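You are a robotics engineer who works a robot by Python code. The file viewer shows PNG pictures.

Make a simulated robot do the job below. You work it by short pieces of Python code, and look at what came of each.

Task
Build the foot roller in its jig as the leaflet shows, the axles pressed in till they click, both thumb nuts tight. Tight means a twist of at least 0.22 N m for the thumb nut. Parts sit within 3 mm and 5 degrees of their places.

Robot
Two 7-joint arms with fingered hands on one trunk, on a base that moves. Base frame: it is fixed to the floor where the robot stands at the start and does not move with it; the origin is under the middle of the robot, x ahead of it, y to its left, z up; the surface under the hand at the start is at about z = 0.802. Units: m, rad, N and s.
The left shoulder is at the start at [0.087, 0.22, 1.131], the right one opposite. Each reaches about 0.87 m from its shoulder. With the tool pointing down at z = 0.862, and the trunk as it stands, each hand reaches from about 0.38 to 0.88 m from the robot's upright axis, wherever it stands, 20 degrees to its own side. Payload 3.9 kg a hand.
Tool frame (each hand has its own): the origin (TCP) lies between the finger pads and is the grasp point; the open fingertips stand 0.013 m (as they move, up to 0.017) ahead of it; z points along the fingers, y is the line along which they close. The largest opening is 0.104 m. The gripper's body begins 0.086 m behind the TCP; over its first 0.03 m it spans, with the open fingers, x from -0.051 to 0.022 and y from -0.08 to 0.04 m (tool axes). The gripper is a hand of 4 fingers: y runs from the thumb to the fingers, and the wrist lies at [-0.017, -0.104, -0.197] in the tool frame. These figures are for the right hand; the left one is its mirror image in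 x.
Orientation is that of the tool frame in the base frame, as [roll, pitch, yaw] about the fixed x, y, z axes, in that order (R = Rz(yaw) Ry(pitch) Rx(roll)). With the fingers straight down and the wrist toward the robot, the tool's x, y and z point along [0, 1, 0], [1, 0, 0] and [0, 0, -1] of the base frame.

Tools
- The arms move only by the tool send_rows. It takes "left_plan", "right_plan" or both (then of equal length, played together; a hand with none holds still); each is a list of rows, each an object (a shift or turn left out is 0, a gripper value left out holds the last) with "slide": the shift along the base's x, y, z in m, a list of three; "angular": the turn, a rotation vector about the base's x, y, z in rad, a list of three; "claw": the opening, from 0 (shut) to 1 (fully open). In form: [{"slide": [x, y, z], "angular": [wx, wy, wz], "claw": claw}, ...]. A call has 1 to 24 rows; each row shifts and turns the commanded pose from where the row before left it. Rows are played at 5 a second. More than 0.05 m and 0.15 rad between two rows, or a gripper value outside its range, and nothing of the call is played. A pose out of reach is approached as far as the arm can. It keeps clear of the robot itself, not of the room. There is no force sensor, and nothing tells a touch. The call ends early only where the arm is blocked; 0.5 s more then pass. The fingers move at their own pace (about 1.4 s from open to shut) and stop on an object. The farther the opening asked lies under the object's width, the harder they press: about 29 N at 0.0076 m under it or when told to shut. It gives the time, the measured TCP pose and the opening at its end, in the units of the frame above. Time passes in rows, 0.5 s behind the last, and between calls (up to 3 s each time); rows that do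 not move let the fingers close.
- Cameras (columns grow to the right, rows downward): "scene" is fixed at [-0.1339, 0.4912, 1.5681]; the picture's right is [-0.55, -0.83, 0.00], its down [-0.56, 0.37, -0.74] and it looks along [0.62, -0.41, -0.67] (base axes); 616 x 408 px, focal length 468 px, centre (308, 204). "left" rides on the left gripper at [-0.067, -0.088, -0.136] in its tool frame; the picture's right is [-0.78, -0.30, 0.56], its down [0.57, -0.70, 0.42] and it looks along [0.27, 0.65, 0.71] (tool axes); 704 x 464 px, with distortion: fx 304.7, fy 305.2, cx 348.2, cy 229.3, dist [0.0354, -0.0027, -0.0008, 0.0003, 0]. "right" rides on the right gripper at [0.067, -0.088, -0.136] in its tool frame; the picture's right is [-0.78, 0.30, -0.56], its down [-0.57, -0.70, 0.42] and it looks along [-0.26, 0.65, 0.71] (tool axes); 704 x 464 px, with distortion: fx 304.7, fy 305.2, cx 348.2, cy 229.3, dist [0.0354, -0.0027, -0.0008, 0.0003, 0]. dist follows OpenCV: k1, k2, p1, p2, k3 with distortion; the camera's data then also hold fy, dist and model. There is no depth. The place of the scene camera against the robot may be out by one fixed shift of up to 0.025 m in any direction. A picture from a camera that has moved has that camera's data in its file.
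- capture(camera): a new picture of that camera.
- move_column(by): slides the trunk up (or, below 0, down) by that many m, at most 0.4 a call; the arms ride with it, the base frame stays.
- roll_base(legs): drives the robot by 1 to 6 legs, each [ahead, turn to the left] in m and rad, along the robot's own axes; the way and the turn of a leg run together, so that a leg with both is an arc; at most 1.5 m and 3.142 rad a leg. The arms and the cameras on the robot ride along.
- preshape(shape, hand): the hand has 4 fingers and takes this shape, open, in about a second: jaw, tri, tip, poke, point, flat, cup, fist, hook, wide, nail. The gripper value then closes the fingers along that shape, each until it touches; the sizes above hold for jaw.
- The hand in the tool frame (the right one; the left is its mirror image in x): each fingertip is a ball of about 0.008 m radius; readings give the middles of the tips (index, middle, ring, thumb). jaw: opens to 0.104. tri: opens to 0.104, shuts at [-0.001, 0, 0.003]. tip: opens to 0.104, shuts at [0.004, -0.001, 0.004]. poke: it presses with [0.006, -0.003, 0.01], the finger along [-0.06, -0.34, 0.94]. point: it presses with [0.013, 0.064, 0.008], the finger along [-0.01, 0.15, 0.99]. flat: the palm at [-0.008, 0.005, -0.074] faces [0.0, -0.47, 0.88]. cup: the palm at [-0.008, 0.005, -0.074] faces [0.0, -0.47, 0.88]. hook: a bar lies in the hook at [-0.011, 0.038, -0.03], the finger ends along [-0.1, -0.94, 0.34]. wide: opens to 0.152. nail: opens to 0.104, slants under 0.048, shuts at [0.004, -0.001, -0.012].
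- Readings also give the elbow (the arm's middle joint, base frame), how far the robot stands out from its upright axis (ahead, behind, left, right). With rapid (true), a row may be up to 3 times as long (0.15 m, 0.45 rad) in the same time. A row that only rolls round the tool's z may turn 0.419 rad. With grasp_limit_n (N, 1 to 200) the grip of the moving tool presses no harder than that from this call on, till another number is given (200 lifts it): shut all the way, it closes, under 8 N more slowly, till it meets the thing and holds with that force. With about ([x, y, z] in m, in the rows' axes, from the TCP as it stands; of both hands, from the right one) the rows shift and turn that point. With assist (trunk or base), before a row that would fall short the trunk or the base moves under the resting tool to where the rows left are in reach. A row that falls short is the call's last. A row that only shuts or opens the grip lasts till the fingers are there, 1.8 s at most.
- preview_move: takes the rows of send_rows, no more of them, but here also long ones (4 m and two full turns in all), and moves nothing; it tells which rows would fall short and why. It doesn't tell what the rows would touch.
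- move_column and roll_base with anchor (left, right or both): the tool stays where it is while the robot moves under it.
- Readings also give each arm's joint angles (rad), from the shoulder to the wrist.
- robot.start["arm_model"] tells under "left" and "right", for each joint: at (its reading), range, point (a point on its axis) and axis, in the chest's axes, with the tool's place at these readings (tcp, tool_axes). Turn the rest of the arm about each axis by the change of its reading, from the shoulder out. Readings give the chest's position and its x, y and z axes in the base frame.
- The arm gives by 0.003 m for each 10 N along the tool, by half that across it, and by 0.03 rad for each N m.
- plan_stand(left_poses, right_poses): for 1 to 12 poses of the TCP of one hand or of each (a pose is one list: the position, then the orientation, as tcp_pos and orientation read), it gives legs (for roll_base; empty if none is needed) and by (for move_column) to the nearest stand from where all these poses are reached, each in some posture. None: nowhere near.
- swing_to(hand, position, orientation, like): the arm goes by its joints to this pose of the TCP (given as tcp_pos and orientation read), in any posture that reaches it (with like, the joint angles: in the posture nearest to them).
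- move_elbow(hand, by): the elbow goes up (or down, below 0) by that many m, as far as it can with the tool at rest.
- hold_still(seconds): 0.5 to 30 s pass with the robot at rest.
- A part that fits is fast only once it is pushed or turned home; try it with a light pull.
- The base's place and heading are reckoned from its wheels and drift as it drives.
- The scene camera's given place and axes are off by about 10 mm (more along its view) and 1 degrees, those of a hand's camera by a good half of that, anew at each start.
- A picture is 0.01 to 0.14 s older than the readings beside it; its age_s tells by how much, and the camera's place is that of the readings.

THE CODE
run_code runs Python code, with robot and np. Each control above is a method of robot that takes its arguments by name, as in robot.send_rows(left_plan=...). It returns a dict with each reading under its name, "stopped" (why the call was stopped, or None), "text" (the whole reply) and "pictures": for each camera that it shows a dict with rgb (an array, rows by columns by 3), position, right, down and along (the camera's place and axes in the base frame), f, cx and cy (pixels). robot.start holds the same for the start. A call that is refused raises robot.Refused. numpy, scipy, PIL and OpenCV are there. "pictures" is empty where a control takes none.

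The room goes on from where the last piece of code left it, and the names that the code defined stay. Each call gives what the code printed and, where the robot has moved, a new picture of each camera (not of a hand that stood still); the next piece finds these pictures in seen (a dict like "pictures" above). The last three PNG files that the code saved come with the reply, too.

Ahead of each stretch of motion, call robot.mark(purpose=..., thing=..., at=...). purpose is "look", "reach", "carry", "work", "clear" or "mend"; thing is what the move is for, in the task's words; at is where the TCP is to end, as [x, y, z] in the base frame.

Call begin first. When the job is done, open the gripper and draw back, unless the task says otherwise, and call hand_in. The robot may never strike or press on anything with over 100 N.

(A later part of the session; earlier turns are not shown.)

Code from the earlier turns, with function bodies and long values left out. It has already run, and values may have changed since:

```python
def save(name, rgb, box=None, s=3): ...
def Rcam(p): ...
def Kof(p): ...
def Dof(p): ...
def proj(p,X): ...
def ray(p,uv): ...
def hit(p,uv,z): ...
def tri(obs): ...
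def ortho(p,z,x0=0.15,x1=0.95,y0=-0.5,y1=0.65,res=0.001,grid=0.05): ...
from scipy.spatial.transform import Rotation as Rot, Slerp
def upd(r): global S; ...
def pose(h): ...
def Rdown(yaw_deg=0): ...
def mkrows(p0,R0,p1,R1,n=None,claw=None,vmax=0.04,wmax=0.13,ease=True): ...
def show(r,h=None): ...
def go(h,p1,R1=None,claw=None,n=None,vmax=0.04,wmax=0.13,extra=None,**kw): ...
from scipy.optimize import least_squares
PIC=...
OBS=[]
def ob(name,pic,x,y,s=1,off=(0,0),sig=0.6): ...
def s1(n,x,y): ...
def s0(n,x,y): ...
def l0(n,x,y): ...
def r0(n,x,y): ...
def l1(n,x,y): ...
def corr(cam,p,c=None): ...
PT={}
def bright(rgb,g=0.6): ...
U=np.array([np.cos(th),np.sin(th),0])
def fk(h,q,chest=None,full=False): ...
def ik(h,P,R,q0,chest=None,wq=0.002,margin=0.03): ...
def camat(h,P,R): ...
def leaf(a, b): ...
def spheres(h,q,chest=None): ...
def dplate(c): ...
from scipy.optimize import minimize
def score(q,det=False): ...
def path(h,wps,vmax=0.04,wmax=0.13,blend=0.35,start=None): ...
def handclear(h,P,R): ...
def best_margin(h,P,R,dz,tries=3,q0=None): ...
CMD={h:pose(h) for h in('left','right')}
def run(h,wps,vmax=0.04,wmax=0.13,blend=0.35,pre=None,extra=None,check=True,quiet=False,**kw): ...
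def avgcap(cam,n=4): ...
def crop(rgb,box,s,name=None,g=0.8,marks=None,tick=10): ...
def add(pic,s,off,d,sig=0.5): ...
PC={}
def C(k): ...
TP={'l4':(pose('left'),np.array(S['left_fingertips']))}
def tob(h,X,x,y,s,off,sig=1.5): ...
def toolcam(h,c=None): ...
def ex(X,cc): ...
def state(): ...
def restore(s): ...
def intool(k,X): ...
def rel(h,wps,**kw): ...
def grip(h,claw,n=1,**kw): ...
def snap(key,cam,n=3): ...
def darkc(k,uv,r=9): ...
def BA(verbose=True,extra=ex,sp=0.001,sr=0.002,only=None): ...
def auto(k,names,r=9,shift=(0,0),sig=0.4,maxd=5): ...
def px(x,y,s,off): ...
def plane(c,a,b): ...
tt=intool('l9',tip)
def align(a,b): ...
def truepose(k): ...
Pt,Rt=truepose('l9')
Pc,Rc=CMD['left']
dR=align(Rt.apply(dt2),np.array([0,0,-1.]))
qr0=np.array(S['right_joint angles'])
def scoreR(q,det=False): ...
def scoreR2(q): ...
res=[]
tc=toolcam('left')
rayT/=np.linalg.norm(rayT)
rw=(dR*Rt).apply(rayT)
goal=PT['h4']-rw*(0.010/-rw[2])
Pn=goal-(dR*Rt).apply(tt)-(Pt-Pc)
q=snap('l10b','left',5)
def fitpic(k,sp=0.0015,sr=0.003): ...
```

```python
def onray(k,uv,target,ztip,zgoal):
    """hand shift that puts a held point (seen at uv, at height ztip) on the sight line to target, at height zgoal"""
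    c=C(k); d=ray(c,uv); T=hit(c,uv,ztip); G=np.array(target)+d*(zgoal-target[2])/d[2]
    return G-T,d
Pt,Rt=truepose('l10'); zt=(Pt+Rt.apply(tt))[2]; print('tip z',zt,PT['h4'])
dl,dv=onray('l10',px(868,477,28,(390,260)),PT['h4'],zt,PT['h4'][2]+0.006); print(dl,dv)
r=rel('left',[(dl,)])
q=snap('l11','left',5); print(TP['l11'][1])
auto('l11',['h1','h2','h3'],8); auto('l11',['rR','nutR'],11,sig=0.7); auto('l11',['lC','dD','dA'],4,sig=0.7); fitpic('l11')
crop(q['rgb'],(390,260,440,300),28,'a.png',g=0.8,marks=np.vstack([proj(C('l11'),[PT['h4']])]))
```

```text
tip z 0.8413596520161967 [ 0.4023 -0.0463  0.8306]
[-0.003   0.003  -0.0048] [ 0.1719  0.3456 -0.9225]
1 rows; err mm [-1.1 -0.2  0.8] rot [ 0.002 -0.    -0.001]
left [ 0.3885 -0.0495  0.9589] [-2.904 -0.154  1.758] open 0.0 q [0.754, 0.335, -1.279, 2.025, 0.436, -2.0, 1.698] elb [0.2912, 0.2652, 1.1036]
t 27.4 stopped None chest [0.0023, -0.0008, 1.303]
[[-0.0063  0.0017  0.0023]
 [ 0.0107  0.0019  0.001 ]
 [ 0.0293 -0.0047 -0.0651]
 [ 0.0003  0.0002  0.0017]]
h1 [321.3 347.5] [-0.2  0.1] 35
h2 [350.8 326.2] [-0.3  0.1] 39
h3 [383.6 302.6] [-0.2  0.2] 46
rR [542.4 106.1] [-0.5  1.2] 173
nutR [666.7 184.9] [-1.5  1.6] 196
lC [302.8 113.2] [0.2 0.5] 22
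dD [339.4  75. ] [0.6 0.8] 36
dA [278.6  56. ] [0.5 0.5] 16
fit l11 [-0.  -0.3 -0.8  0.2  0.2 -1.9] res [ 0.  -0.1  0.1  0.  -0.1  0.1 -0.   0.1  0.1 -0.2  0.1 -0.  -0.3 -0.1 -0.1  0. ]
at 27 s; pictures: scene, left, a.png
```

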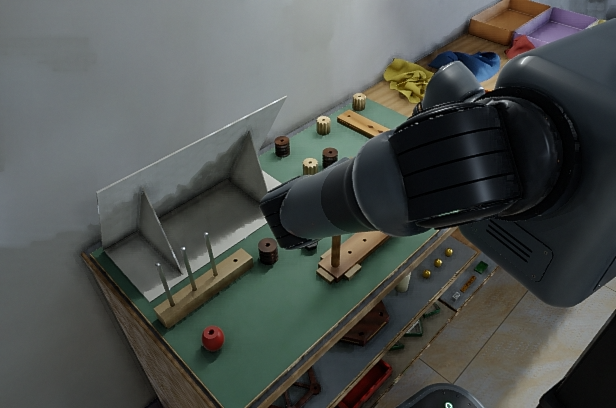

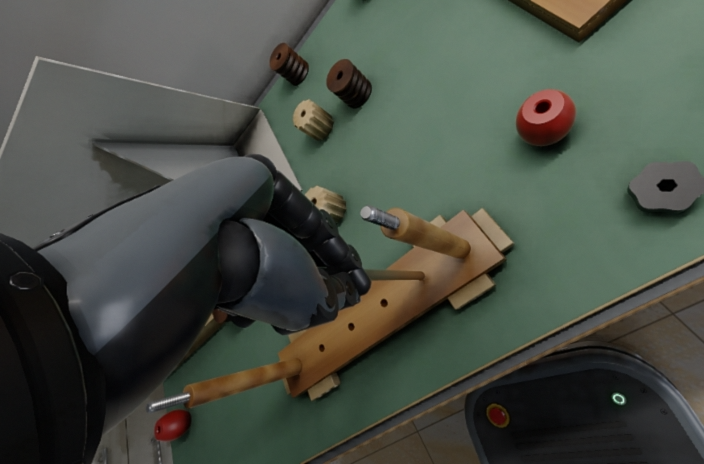

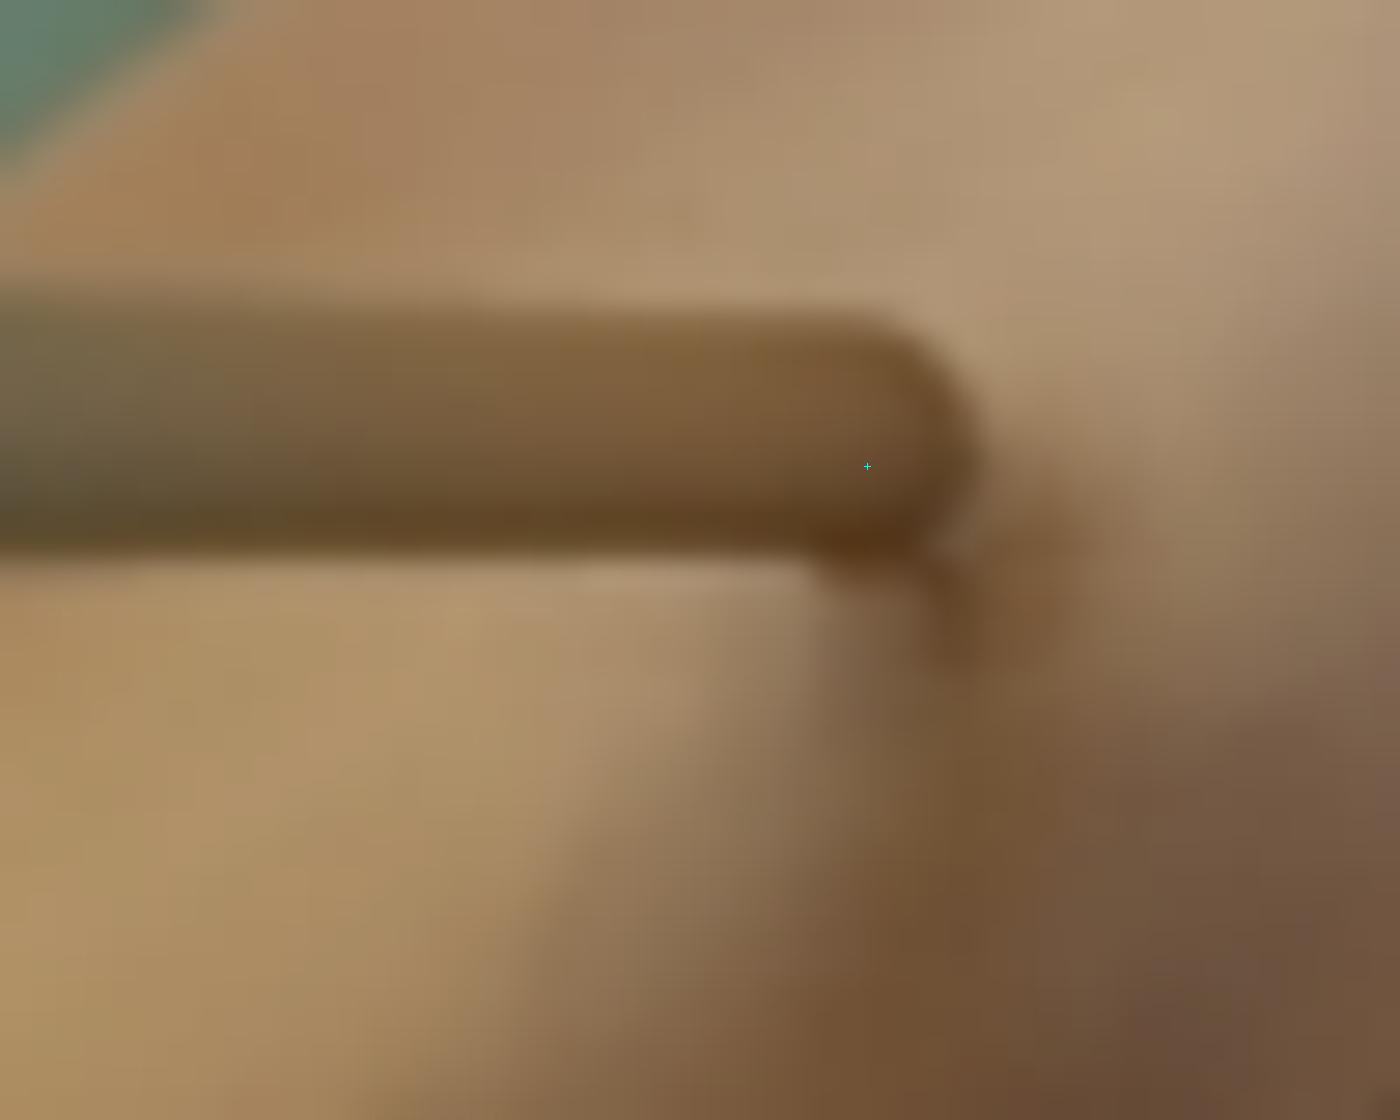

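```python
Pt,Rt=truepose('l11'); zt=(Pt+Rt.apply(tt))[2]; print('tip z',zt)
uv=px(864,418,28,(390,260))
d1,dv=onray('l11',uv,PT['h4'],zt,PT['h4'][2]+0.0025); d2,_=onray('l11',uv,PT['h4'],zt,PT['h4'][2]-0.0025)
def steps(h,ds,claws=None,**kw):
    rows=[{'slide':np.array(d,float).tolist()} for d in ds]
    if claws:
        for r_,c in zip(rows,claws):
            if c is not None: r_['claw']=float(c)
    r=upd(robot.send_rows(**{h+'_plan':rows},**kw)); CMD[h]=(CMD[h][0]+np.sum(ds,0),CMD[h][1])
    p,R=pose(h); print('err mm',np.round((p-CMD[h][0])*1000,1),'rot',np.round((R*CMD[h][1].inv()).as_rotvec(),3),'pos',p,'open',r[h+'_opening'],r['stopped'],r['clock']); return r
robot.mark(purpose='work',thing='axle',at=(CMD['left'][0]+d2+[0,0,-0.007]).tolist())
r=steps('left',[d1,d2-d1,[0,0,-0.0035],[0,0,-0.0035]])
q=snap('l12','left',5); print(TP['l12'][1])
auto('l12',['h1','h2','h3'],8); auto('l12',['rR','nutR'],11,sig=0.7); auto('l12',['lC','dD','dA'],4,sig=0.7); fitpic('l12')
crop(q['rgb'],(350,230,450,310),14,'a.png',g=0.8,marks=np.vstack([proj(C('l12'),[PT['h4']+[0,0,z] for z in(0,0.03,0.06,0.09)])]))
print(truepose('l12')[0]-CMD['left'][0])
```

```text
tip z 0.8362233051422174
err mm [-1.3  1.2  1.6] rot [ 0.004 -0.001 -0.001] pos [ 0.3883 -0.0446  0.9446] open 0.0 None 28.5
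[[-0.0063  0.0017  0.0023]
 [ 0.0107  0.0019  0.001 ]
 [ 0.0293 -0.0047 -0.0651]
 [ 0.0003  0.0002  0.0017]]
h1 [315.3 349.2] [ 0.6 -1.4] 36
h2 [345.5 327. ] [ 0.4 -1.7] 41
h3 [379.5 302.4] [ 0.5 -1.8] 50
rR [546.6  93.4] [ 0.1 -3. ] 197
nutR [680.7 175.8] [-0.1 -3.3] 229
lC [296.5 106.4] [-0.3 -1.1] 22
dD [334.2  65.7] [ 0.2 -1.5] 38
dA [272.5  48. ] [-0.1 -1.1] 17
fit l12 [-0.2  1.5 -0.2 -0.5 -0.1  2.1] res [-0.1 -0.1  0.1  0.  -0.1  0.  -0.1  0.3  0.2  0.   0.3 -0.2 -0.3  0.1 -0.1  0. ]
[-0.0017 -0.0005  0.0025]
at 29 s; pictures: scene, left, a.png
```

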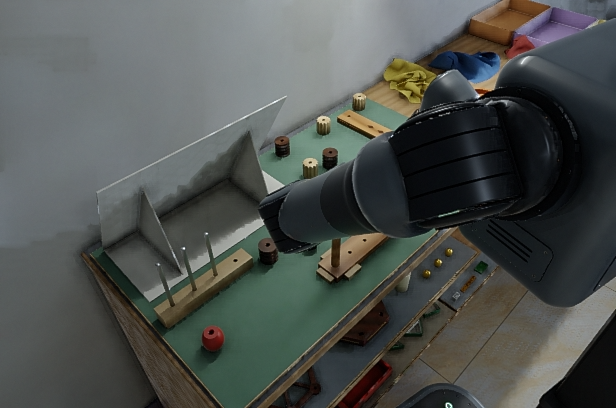

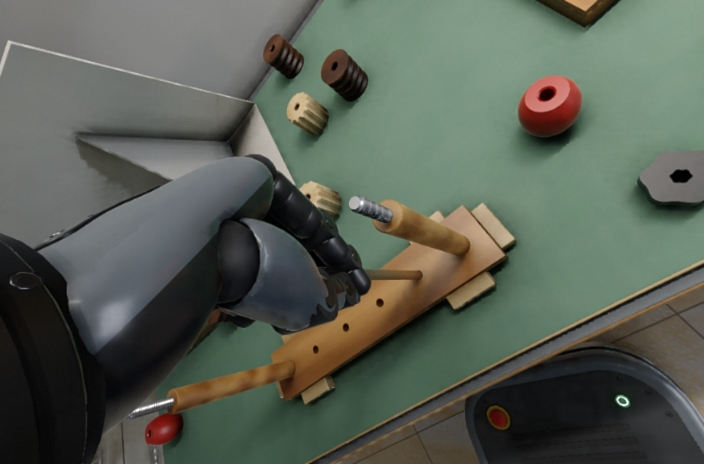

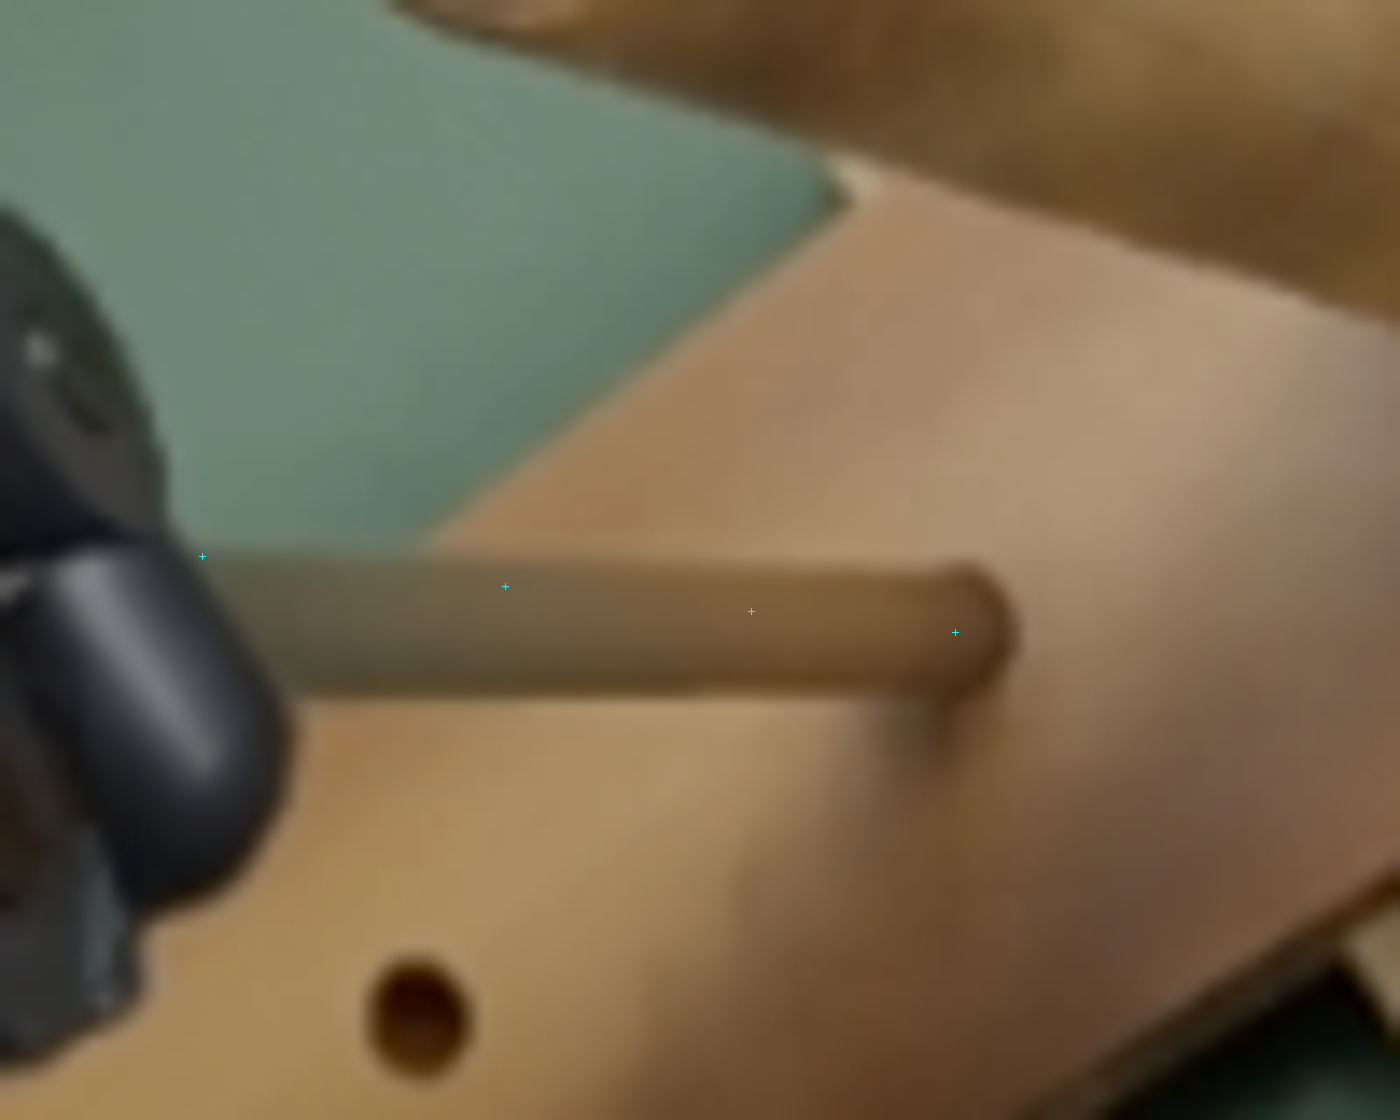

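```python
def look(k,h='left',n=4,names=None):
    q=snap(k,h,n)
    import io,contextlib
    with contextlib.redirect_stdout(io.StringIO()):
        for nm,r_,sg in names:
            ok=[x for x in nm if (lambda u:r_+2<u[0]<704-r_-2 and r_+2<u[1]<464-r_-2)(proj(C(k),PT[x])[0])]
            auto(k,ok,r_,sig=sg)
    fitpic(k); P,R=truepose(k); print('true-cmd mm',np.round((P-CMD[h][0])*1000,1),'rot',np.round((R*CMD[h][1].inv()).as_rotvec(),4),'true',P,'tips',TP[k][1].tolist()); return q
NM4=[(['h1','h2','h3'],8,0.4),(['rR','nutR'],11,0.7),(['lC','dD','dA'],4,0.7)]
c=C('l12'); a0=px(955,632,14,(350,230)); a1=px(300,624,14,(350,230)); n_=plane(c,a0,a1); print('axle plane normal',n_)
sh=n_*n_[2]*0.115/np.linalg.norm(n_[:2])**2; sh[2]=0; print(sh)
r=steps('left',[sh*0.6,sh*0.4+[0,0,-0.002],[0,0,-0.003],[0,0,-0.003]])
q=look('l13',names=NM4)
crop(q['rgb'],(290,200,450,320),9,'a.png',g=0.7,marks=np.vstack([proj(C('l13'),[PT['h4']+[0,0,z] for z in(0,0.03,0.06,0.09)])]))
```

```text
axle plane normal [ 0.9257 -0.3767  0.0354]
[ 0.0038 -0.0015  0.    ]
err mm [-0.4 -0.4  5.3] rot [-0.001 -0.005 -0.   ] pos [ 0.393  -0.0477  0.9403] open 0.0 None 29.8
fit l13 [-0.1  1.1 -1.1 -0.  -1.2 -1.4] res [-0.1 -0.   0.1  0.1  0.2  0.  -0.2  0.2  0.1  0.   0.1 -0.2 -0.4 -0.3 -0.3 -0. ]
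true-cmd mm [-1.7 -1.8  5. ] rot [ 0.001  -0.0081 -0.0023] true [ 0.3917 -0.0491  0.94  ] tips [[-0.0076, -0.0001, 0.0009], [0.0107, 0.0019, 0.001], [0.0293, -0.0047, -0.0651], [0.0026, 0.0001, 0.0019]]
at 30 s; pictures: scene, left, a.png
```

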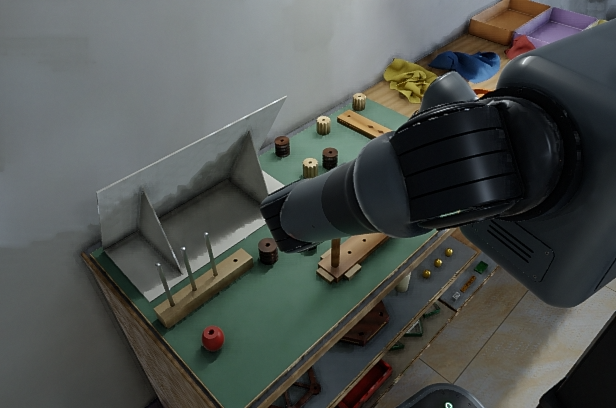

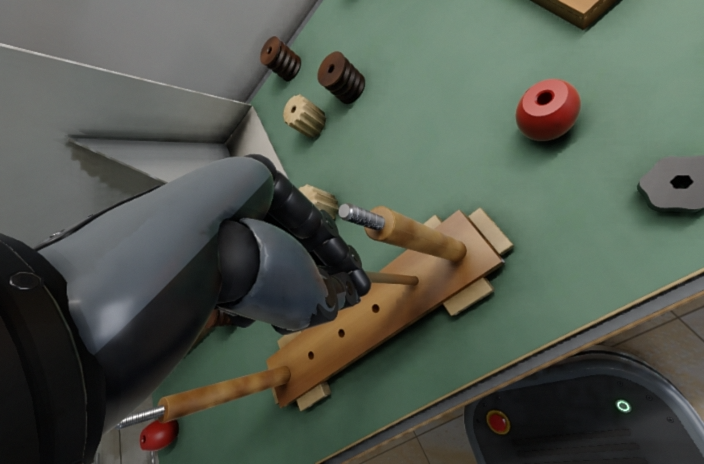

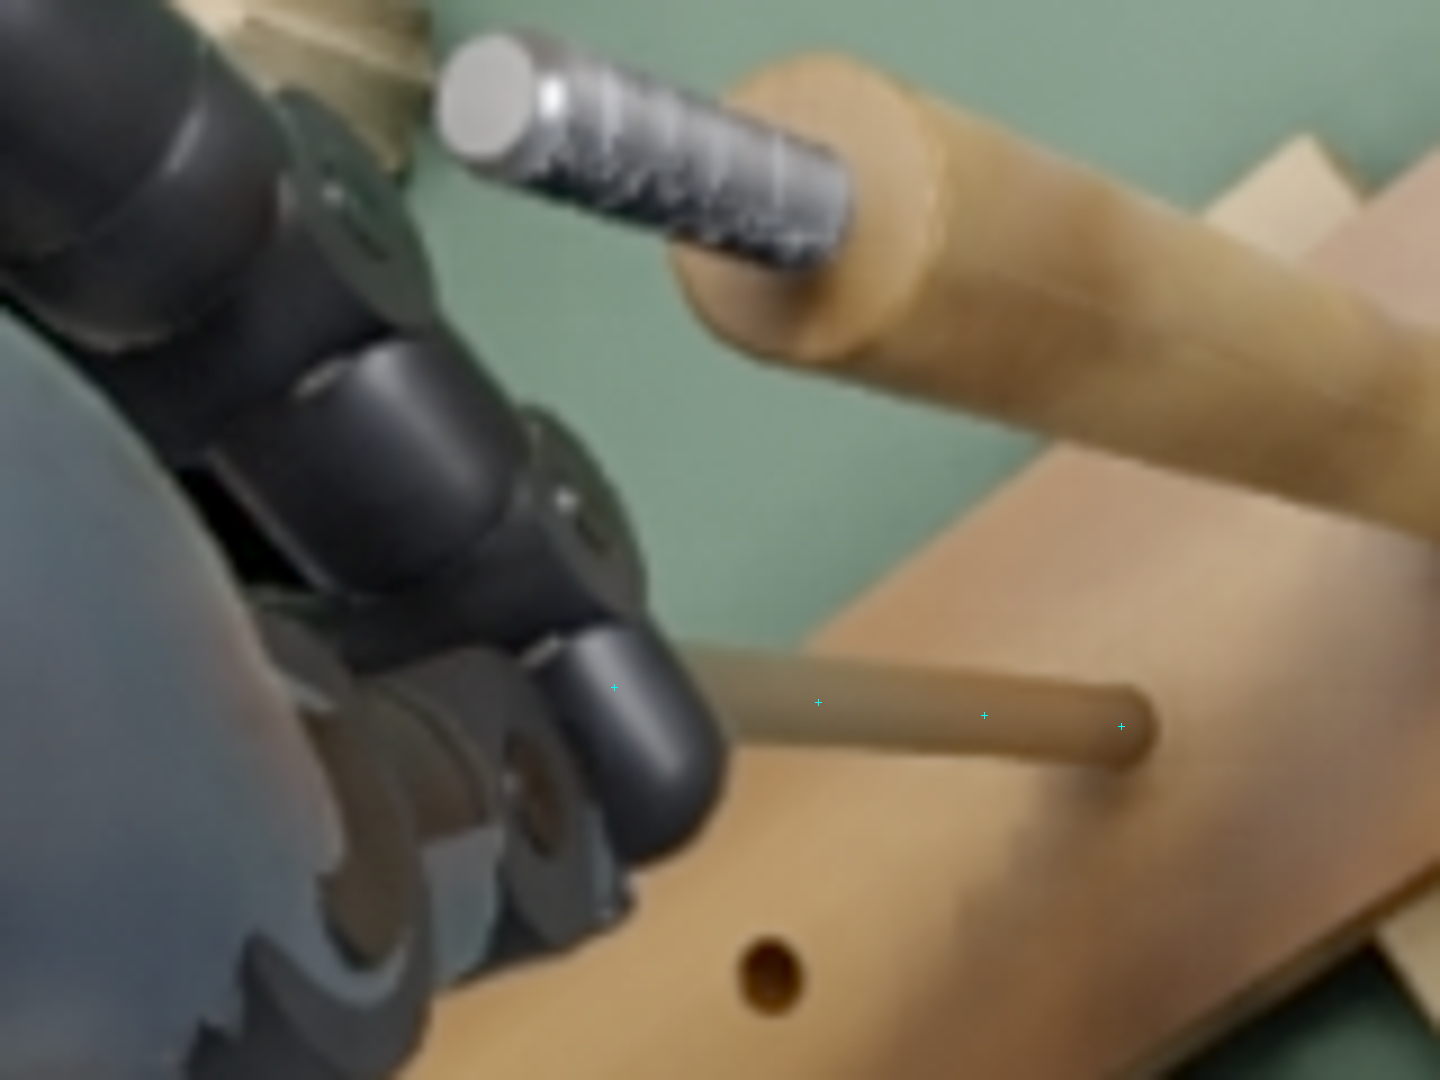

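```python
r=steps('left',[[0,0,-0.0025],[0,0,-0.0025]])
q=look('l14',names=NM4)
crop(q['rgb'],(290,200,450,320),9,'a.png',g=0.7,marks=np.vstack([proj(C('l14'),[PT['h4']+[0,0,z] for z in(0,0.03,0.06,0.09)])]))
```

```text
err mm [-1.1 -1.1  4.7] rot [ 0.001 -0.006 -0.002] pos [ 0.3923 -0.0484  0.9347] open 0.0 None 30.6
fit l14 [ 0.9  0.9 -0.9 -0.3 -0.  -1.2] res [-0.2  0.   0.2  0.1  0.2  0.  -0.2  0.2  0.  -0.   0.1 -0.2 -0.2 -0.3 -0.1  0. ]
true-cmd mm [-2.  -1.8  4.7] rot [ 0.0002 -0.0089 -0.0026] true [ 0.3915 -0.0491  0.9347] tips [[-0.0072, -0.0012, 0.001], [0.0107, 0.0019, 0.001], [0.0293, -0.0047, -0.0651], [0.0026, 0.0001, 0.0019]]
at 31 s; pictures: scene, left, a.png
```

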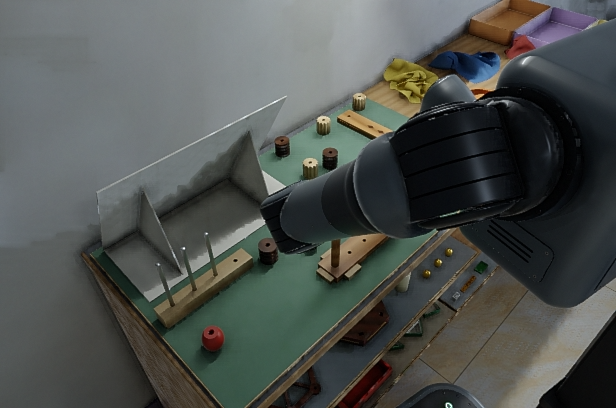

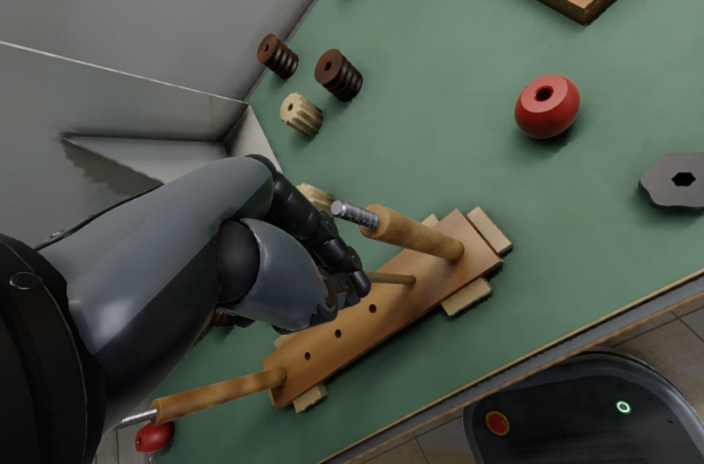

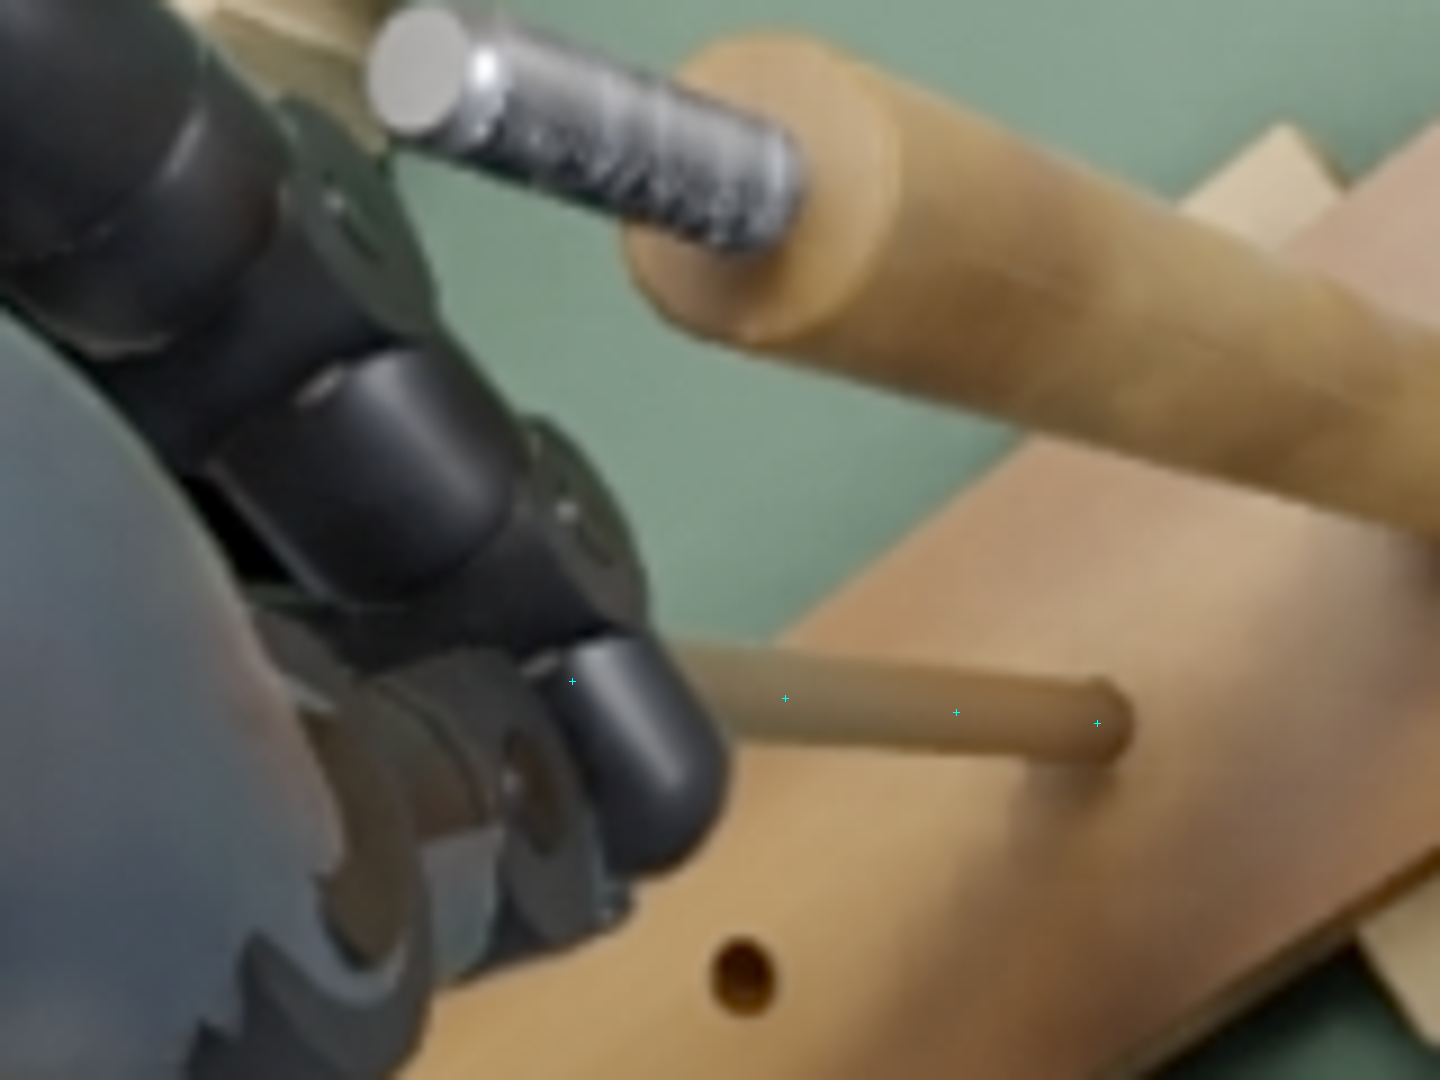

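```python
r=steps('left',[[0,0,0.0035],[0,0,0.003]])
q=look('l15',names=NM4)
for k in('l10','l11'): P,R=truepose(k); print(k,np.round((P-TP[k][2][0])*1000,1),np.round((R*TP[k][2][1].inv()).as_rotvec(),4))
crop(q['rgb'],(290,200,450,320),9,'a.png',g=0.7,marks=np.vstack([proj(C('l15'),[PT['h4']+[0,0,z] for z in(0,0.03,0.06,0.09)])]))
```

```text
err mm [-0.7  1.1  1.1] rot [ 0.002 -0.    -0.003] pos [ 0.3927 -0.0462  0.9376] open 0.0 None 31.4
fit l15 [ 1.3  1.9  0.2  0.9 -2.1 -4.4] res [-0.2 -0.   0.3  0.   0.7  0.2 -0.5  0.3 -0.2  0.1 -0.1 -0.4 -0.4 -0.5 -0.4 -0.2]
true-cmd mm [-1.8 -0.3  1. ] rot [-0.0005 -0.0051 -0.0016] true [ 0.3916 -0.0476  0.9375] tips [[-0.0072, -0.0012, 0.001], [0.0107, 0.0019, 0.001], [0.0293, -0.0047, -0.0651], [0.0026, 0.0001, 0.0019]]
l10 [-2.1 -0.6  2.2] [ 0.0013 -0.0044 -0.0023]
l11 [-2.2 -0.3  1.9] [ 0.001  -0.0032 -0.0017]
at 31 s; pictures: scene, left, a.png
```

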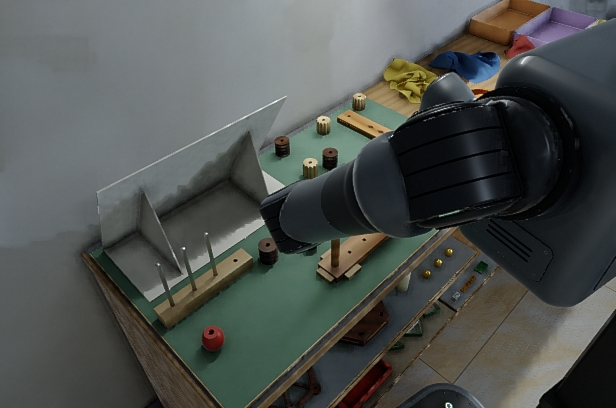

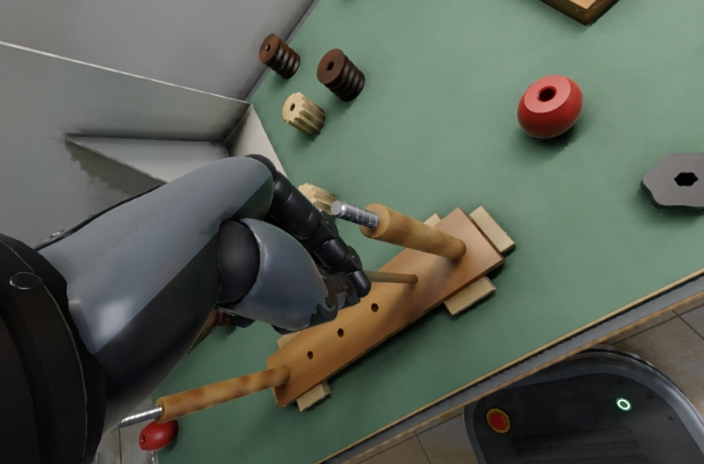

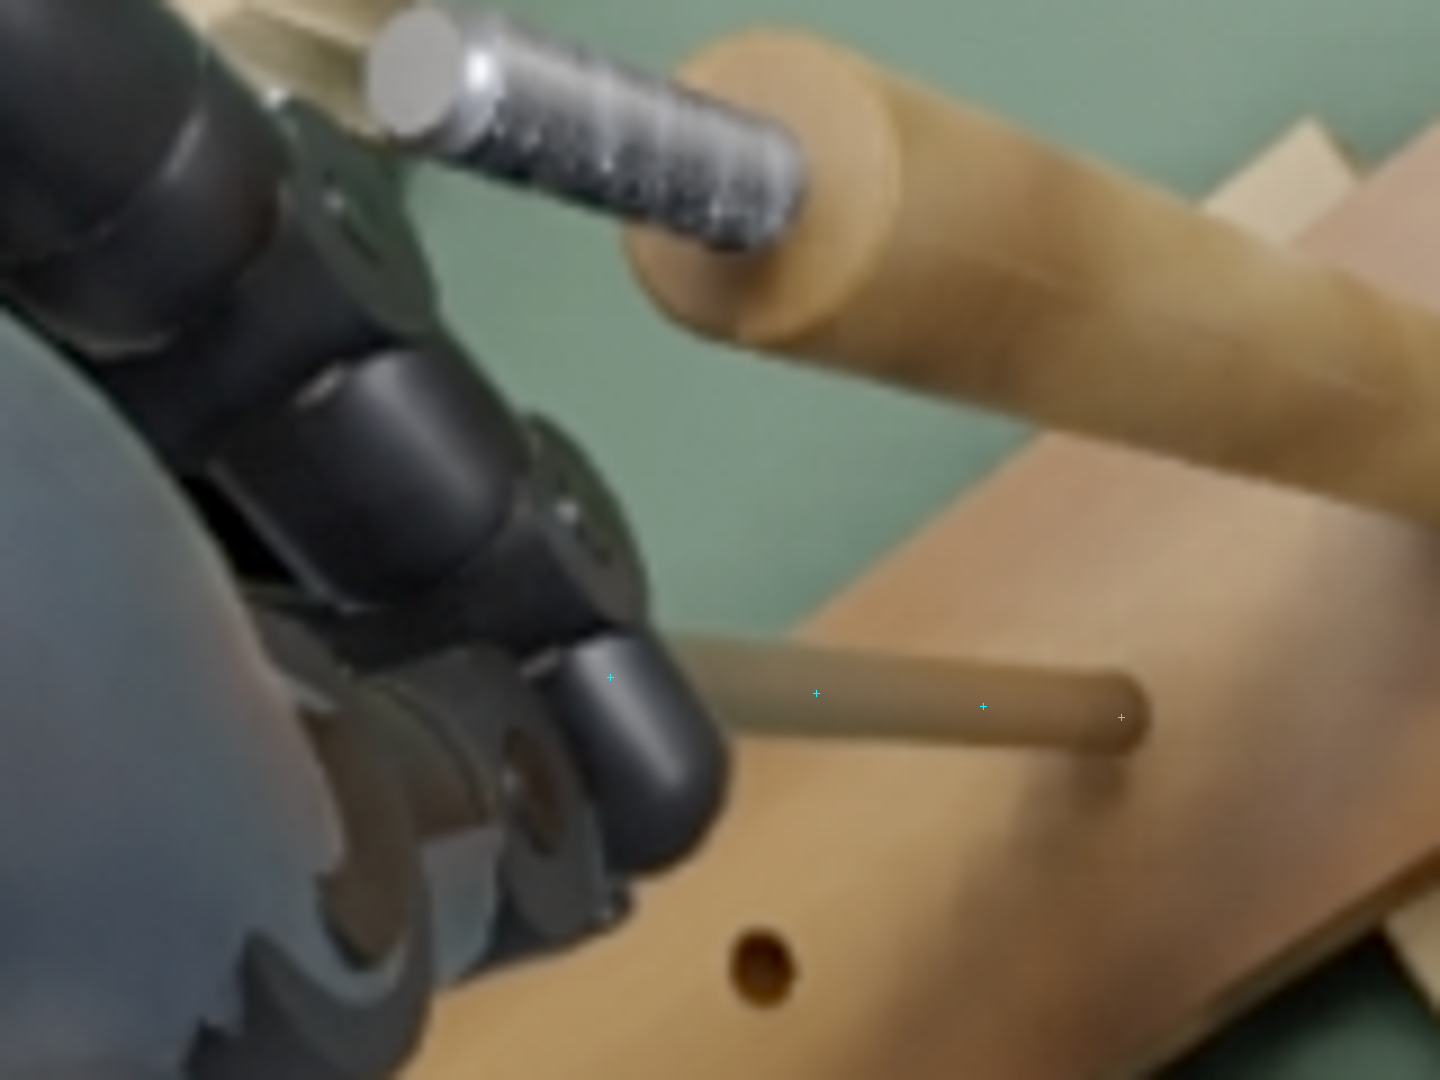

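```python
Pt,Rt=truepose('l15')
for dz in(0,0.01,0.02,0.03):
    print(dz,'stud in tool',Rt.inv().apply(PT['studR']-Pt+[0,0,dz]),'axle top',Rt.inv().apply([PT['h4'][0],PT['h4'][1],0.967+dz]-Pt))
print(Rt.apply([0,1,0]))
```

```text
0 stud in tool [-0.0381 -0.0016 -0.058 ] axle top [ 0.0037  0.0037 -0.031 ]
0.01 stud in tool [-0.0366 -0.0039 -0.0676] axle top [ 0.0052  0.0014 -0.0406]
0.02 stud in tool [-0.0351 -0.0061 -0.0772] axle top [ 0.0067 -0.0009 -0.0502]
0.03 stud in tool [-0.0336 -0.0084 -0.0868] axle top [ 0.0083 -0.0032 -0.0598]
[ 0.9495  0.2149 -0.2285]
at 31 s; pictures: none, as the robot has not moved
```

```python
robot.mark(purpose='clear',thing='axle',at=(CMD['left'][0]+[0,0,-0.02]).tolist())
r=steps('left',[[0,0,-0.006],-0.004*U+[0,0,-0.007],[0,0,-0.007]],[None,0.03,0.06])
q=look('l16',names=[(['rR','nutR'],11,0.7),(['lC','dD','dA'],4,0.7)])
crop(q['rgb'],(270,170,530,370),6,'a.png',g=0.7,marks=np.vstack([proj(C('l16'),[PT['h4']+[0,0,z] for z in(0,0.03,0.06,0.09,0.136)]+[PT[k] for k in('h3','h2','studR','bc_fr','bc_nr')])]))
```

```text
err mm [-2.  -1.7  3.1] rot [ 0.004 -0.001 -0.005] pos [ 0.3875 -0.0498  0.9196] open 0.0084 None 32.5
fit l16 [ 0.2  1.1 -1.1  0.1 -0.8 -0.2] res [ 0.1  0.3  0.1 -0.1  0.3 -0.  -0.3 -0.2 -0.4  0. ]
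true-cmd mm [-2.9 -1.4  5. ] rot [ 0.0037 -0.003  -0.0051] true [ 0.3866 -0.0495  0.9215] tips [[-0.0081, 0.0102, 0.0031], [0.0114, 0.0127, 0.0038], [0.0302, -0.0073, -0.0541], [-0.0003, -0.0121, 0.0028]]
at 33 s; pictures: scene, left, a.png
```

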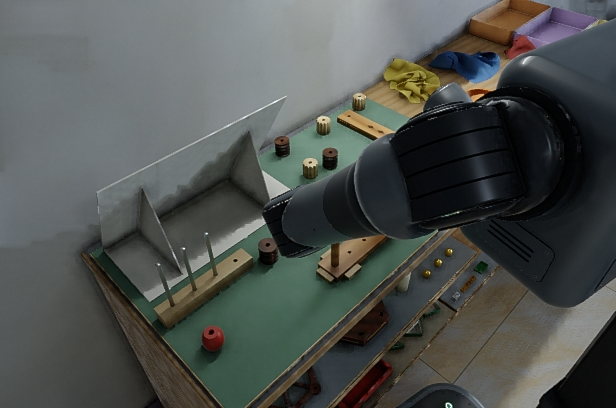

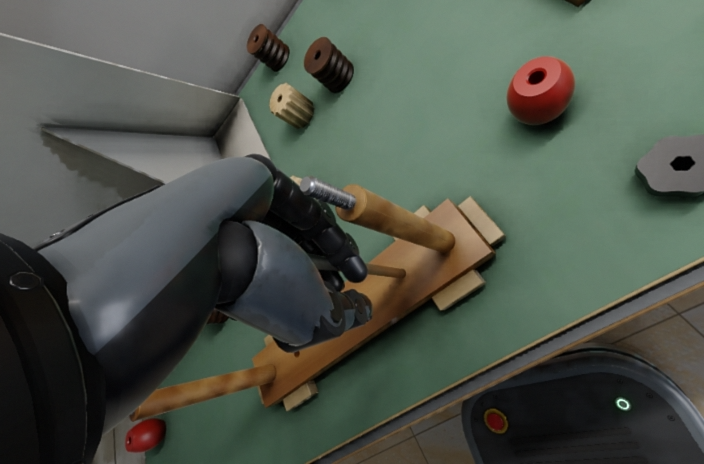

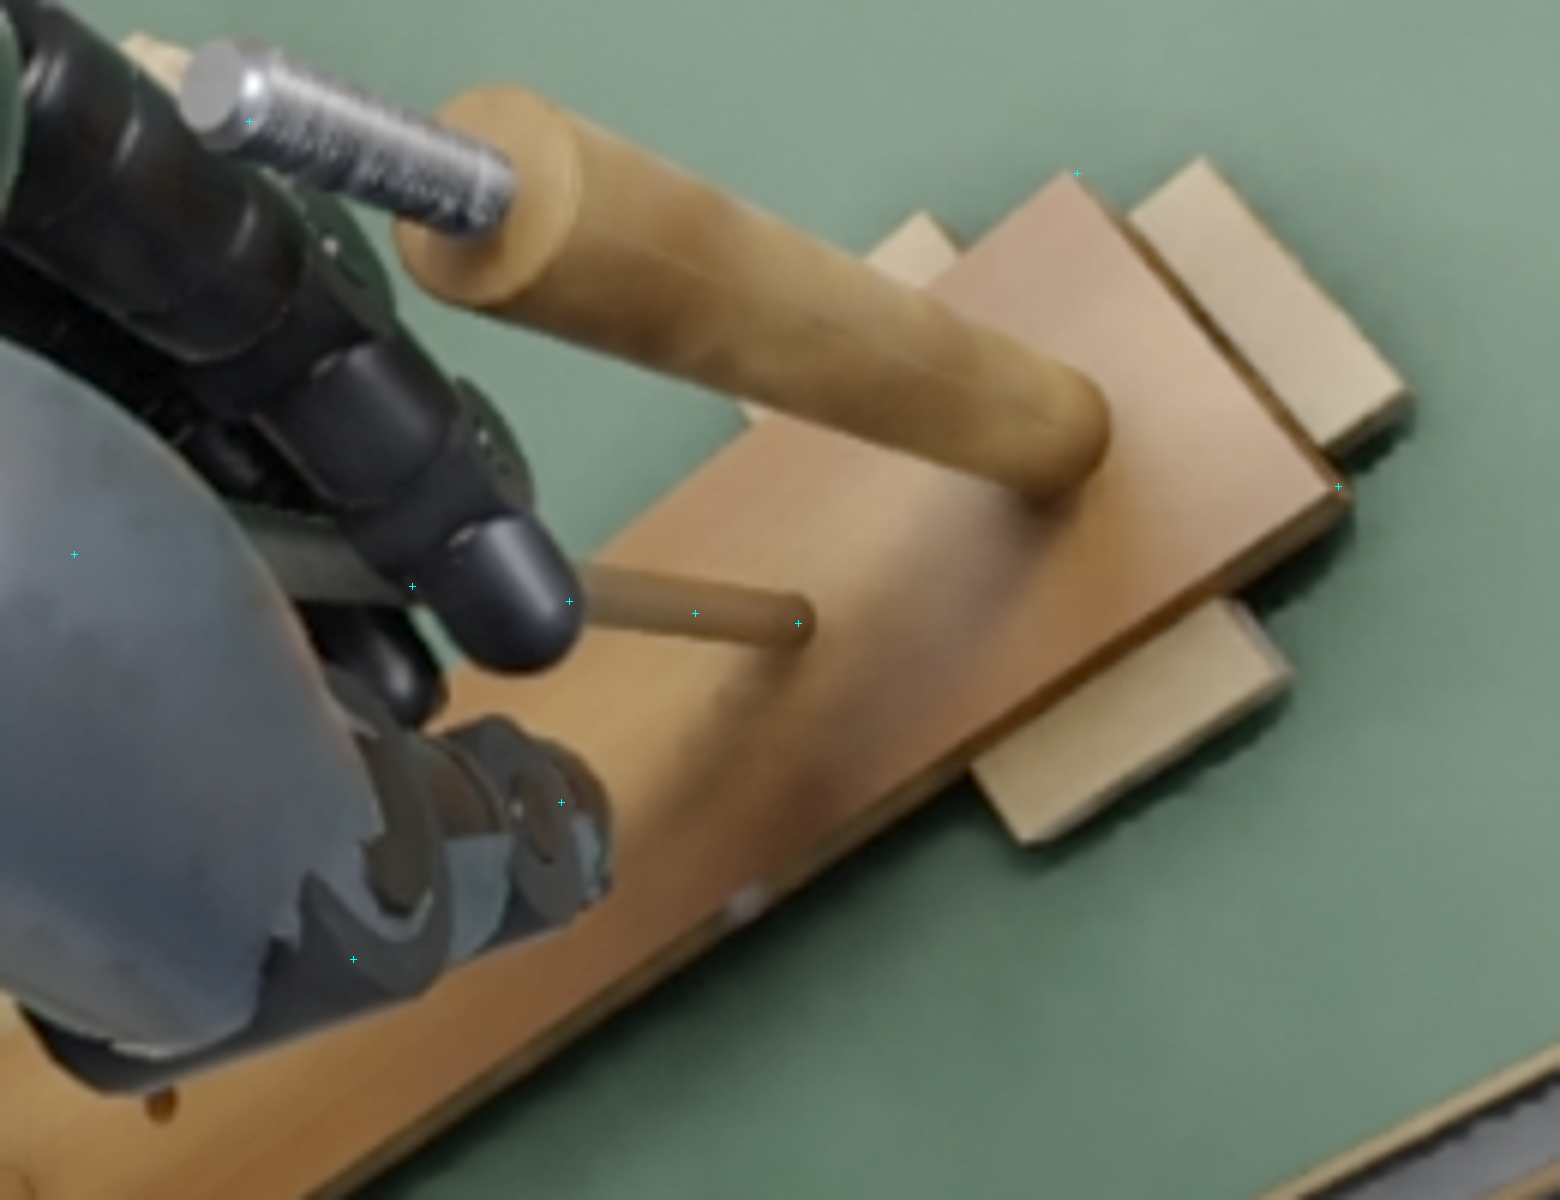

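```python
r=steps('left',[0.001*U+[0,0,-0.0035],0.001*U+[0,0,-0.0035],0.001*U+[0,0,-0.003]],[0.10,0.14,0.18])
q=look('l17',names=[(['rR','nutR'],11,0.7),(['lC','dD','dA'],4,0.7)])
crop(q['rgb'],(270,170,530,370),6,'a.png',g=0.7,marks=np.vstack([proj(C('l17'),[PT['h4']+[0,0,z] for z in(0,0.03,0.06,0.09,0.136)]+[PT[k] for k in('h3','h2','studR','bc_fr','bc_nr')])]))
```

```text
err mm [-2.9 -1.8  5.4] rot [ 0.001 -0.002 -0.004] pos [ 0.3895 -0.0493  0.9119] open 0.0205 None 33.7
fit l17 [ 0.1  1.2 -0.8 -0.6 -0.4 -0.4] res [-0.   0.4  0.2 -0.1  0.2 -0.1 -0.2 -0.5 -0.3  0.3]
true-cmd mm [-3.4 -2.7  6. ] rot [-0.     -0.0051 -0.0063] true [ 0.389  -0.0502  0.9125] tips [[-0.0076, 0.0178, 0.0038], [0.0111, 0.0182, 0.0041], [0.0302, -0.0073, -0.0541], [0.0, -0.0178, 0.0037]]
at 34 s; pictures: scene, left, a.png
```

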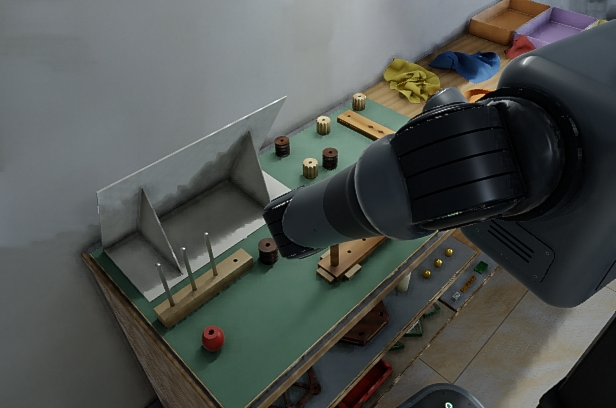

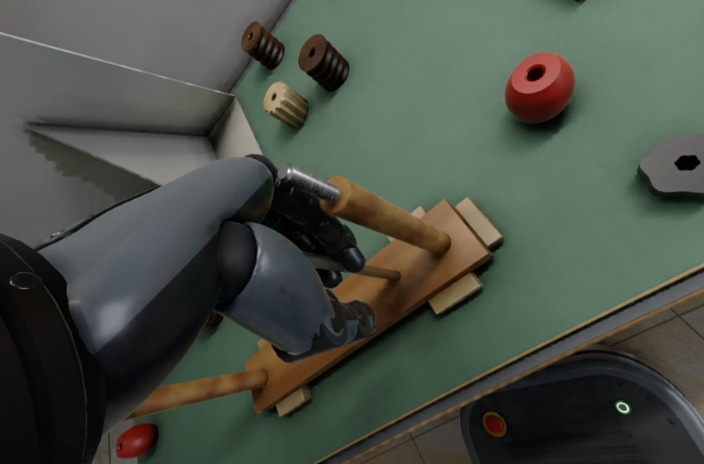

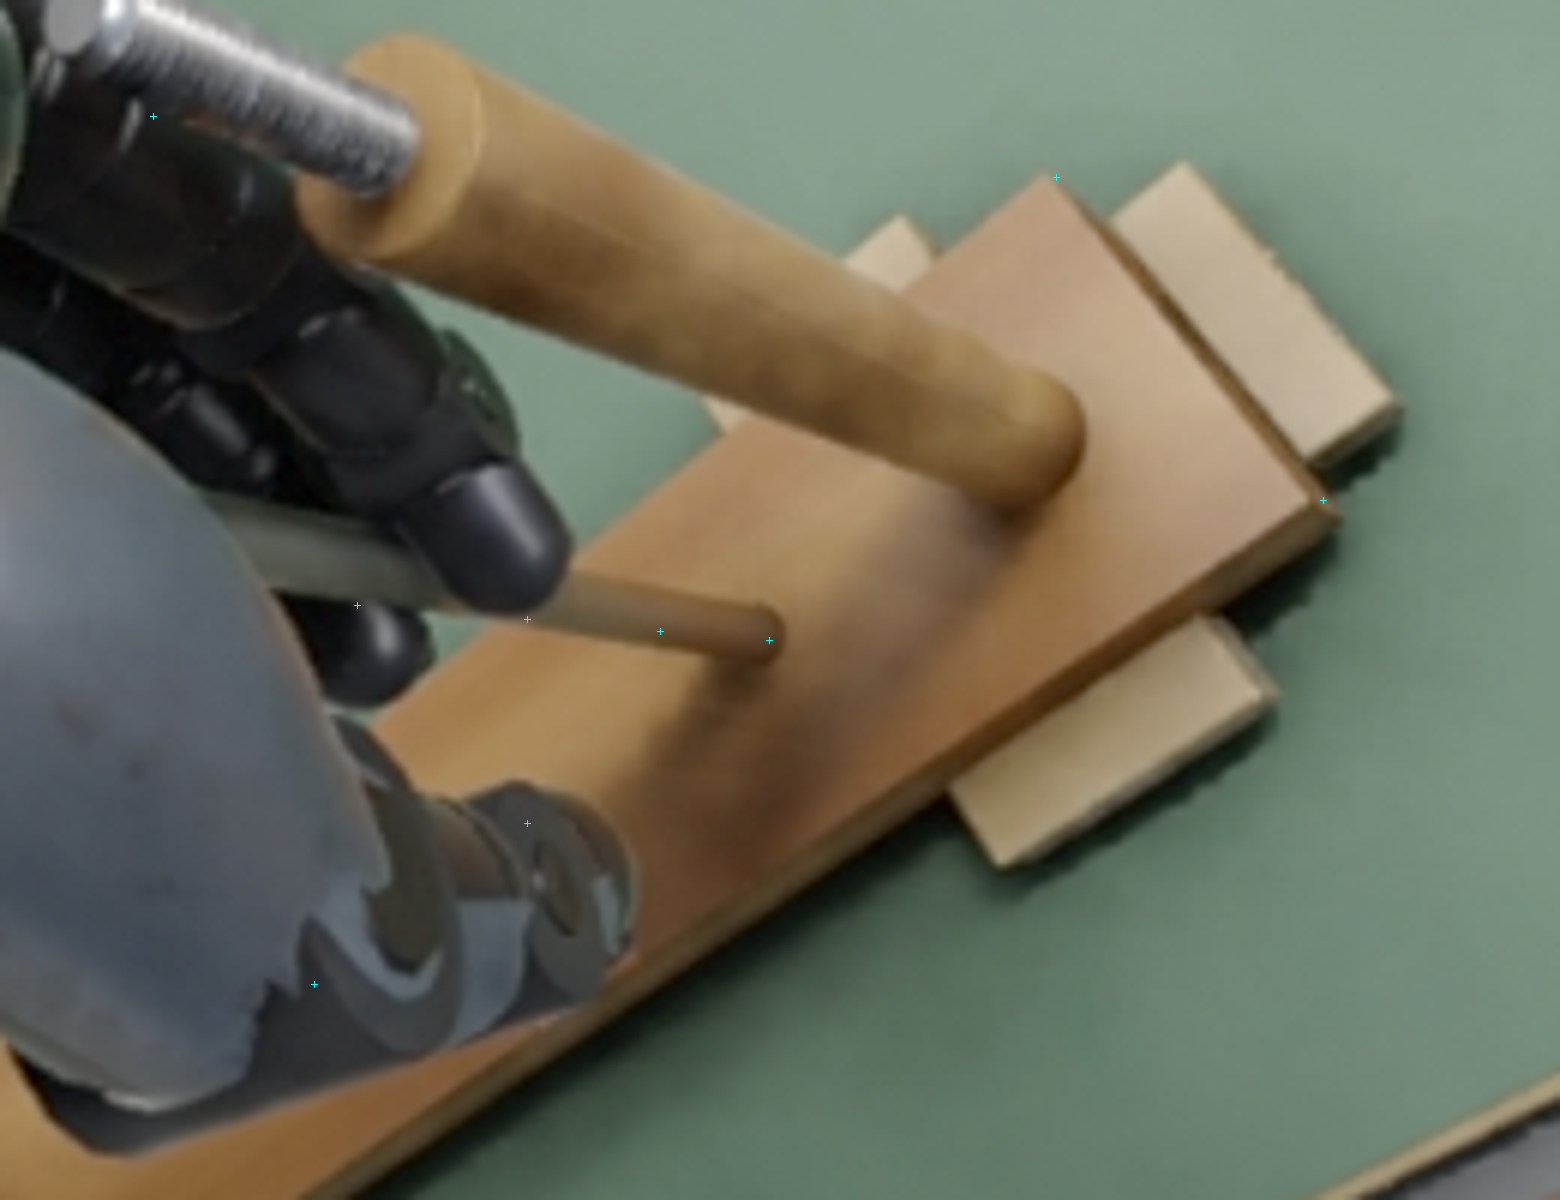

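```python
r=steps('left',[[0,0,-0.003],[0,0,-0.003],[0,0,-0.003]],[0.22,0.27,0.32])
q=look('l18',names=[(['rR','nutR'],11,0.7),(['lC','dD','dA'],4,0.7)])
crop(q['rgb'],(250,150,510,370),6,'a.png',g=0.7,marks=np.vstack([proj(C('l18'),[PT['h4']+[0,0,z] for z in(0,0.03,0.06,0.09,0.136)]+[PT[k] for k in('h3','h2','studR','bc_fr','bc_nr')])]))
```

```text
err mm [-1.   0.1  0.3] rot [ 0.004  0.001 -0.   ] pos [ 0.3914 -0.0474  0.8978] open 0.0338 None 34.8
fit l18 [-0.2  1.1  0.2  0.2 -1.1  0.6] res [ 0.   0.3  0.2  0.1 -0.2 -0.2 -0.1 -0.1]
true-cmd mm [-2.1  0.5  2. ] rot [ 0.0059 -0.0014 -0.0016] true [ 0.3903 -0.0469  0.8995] tips [[-0.0095, 0.0254, 0.0035], [0.0107, 0.026, 0.004], [0.0302, -0.0073, -0.0541], [0.0002, -0.025, 0.0025]]
at 35 s; pictures: scene, left, a.png
```

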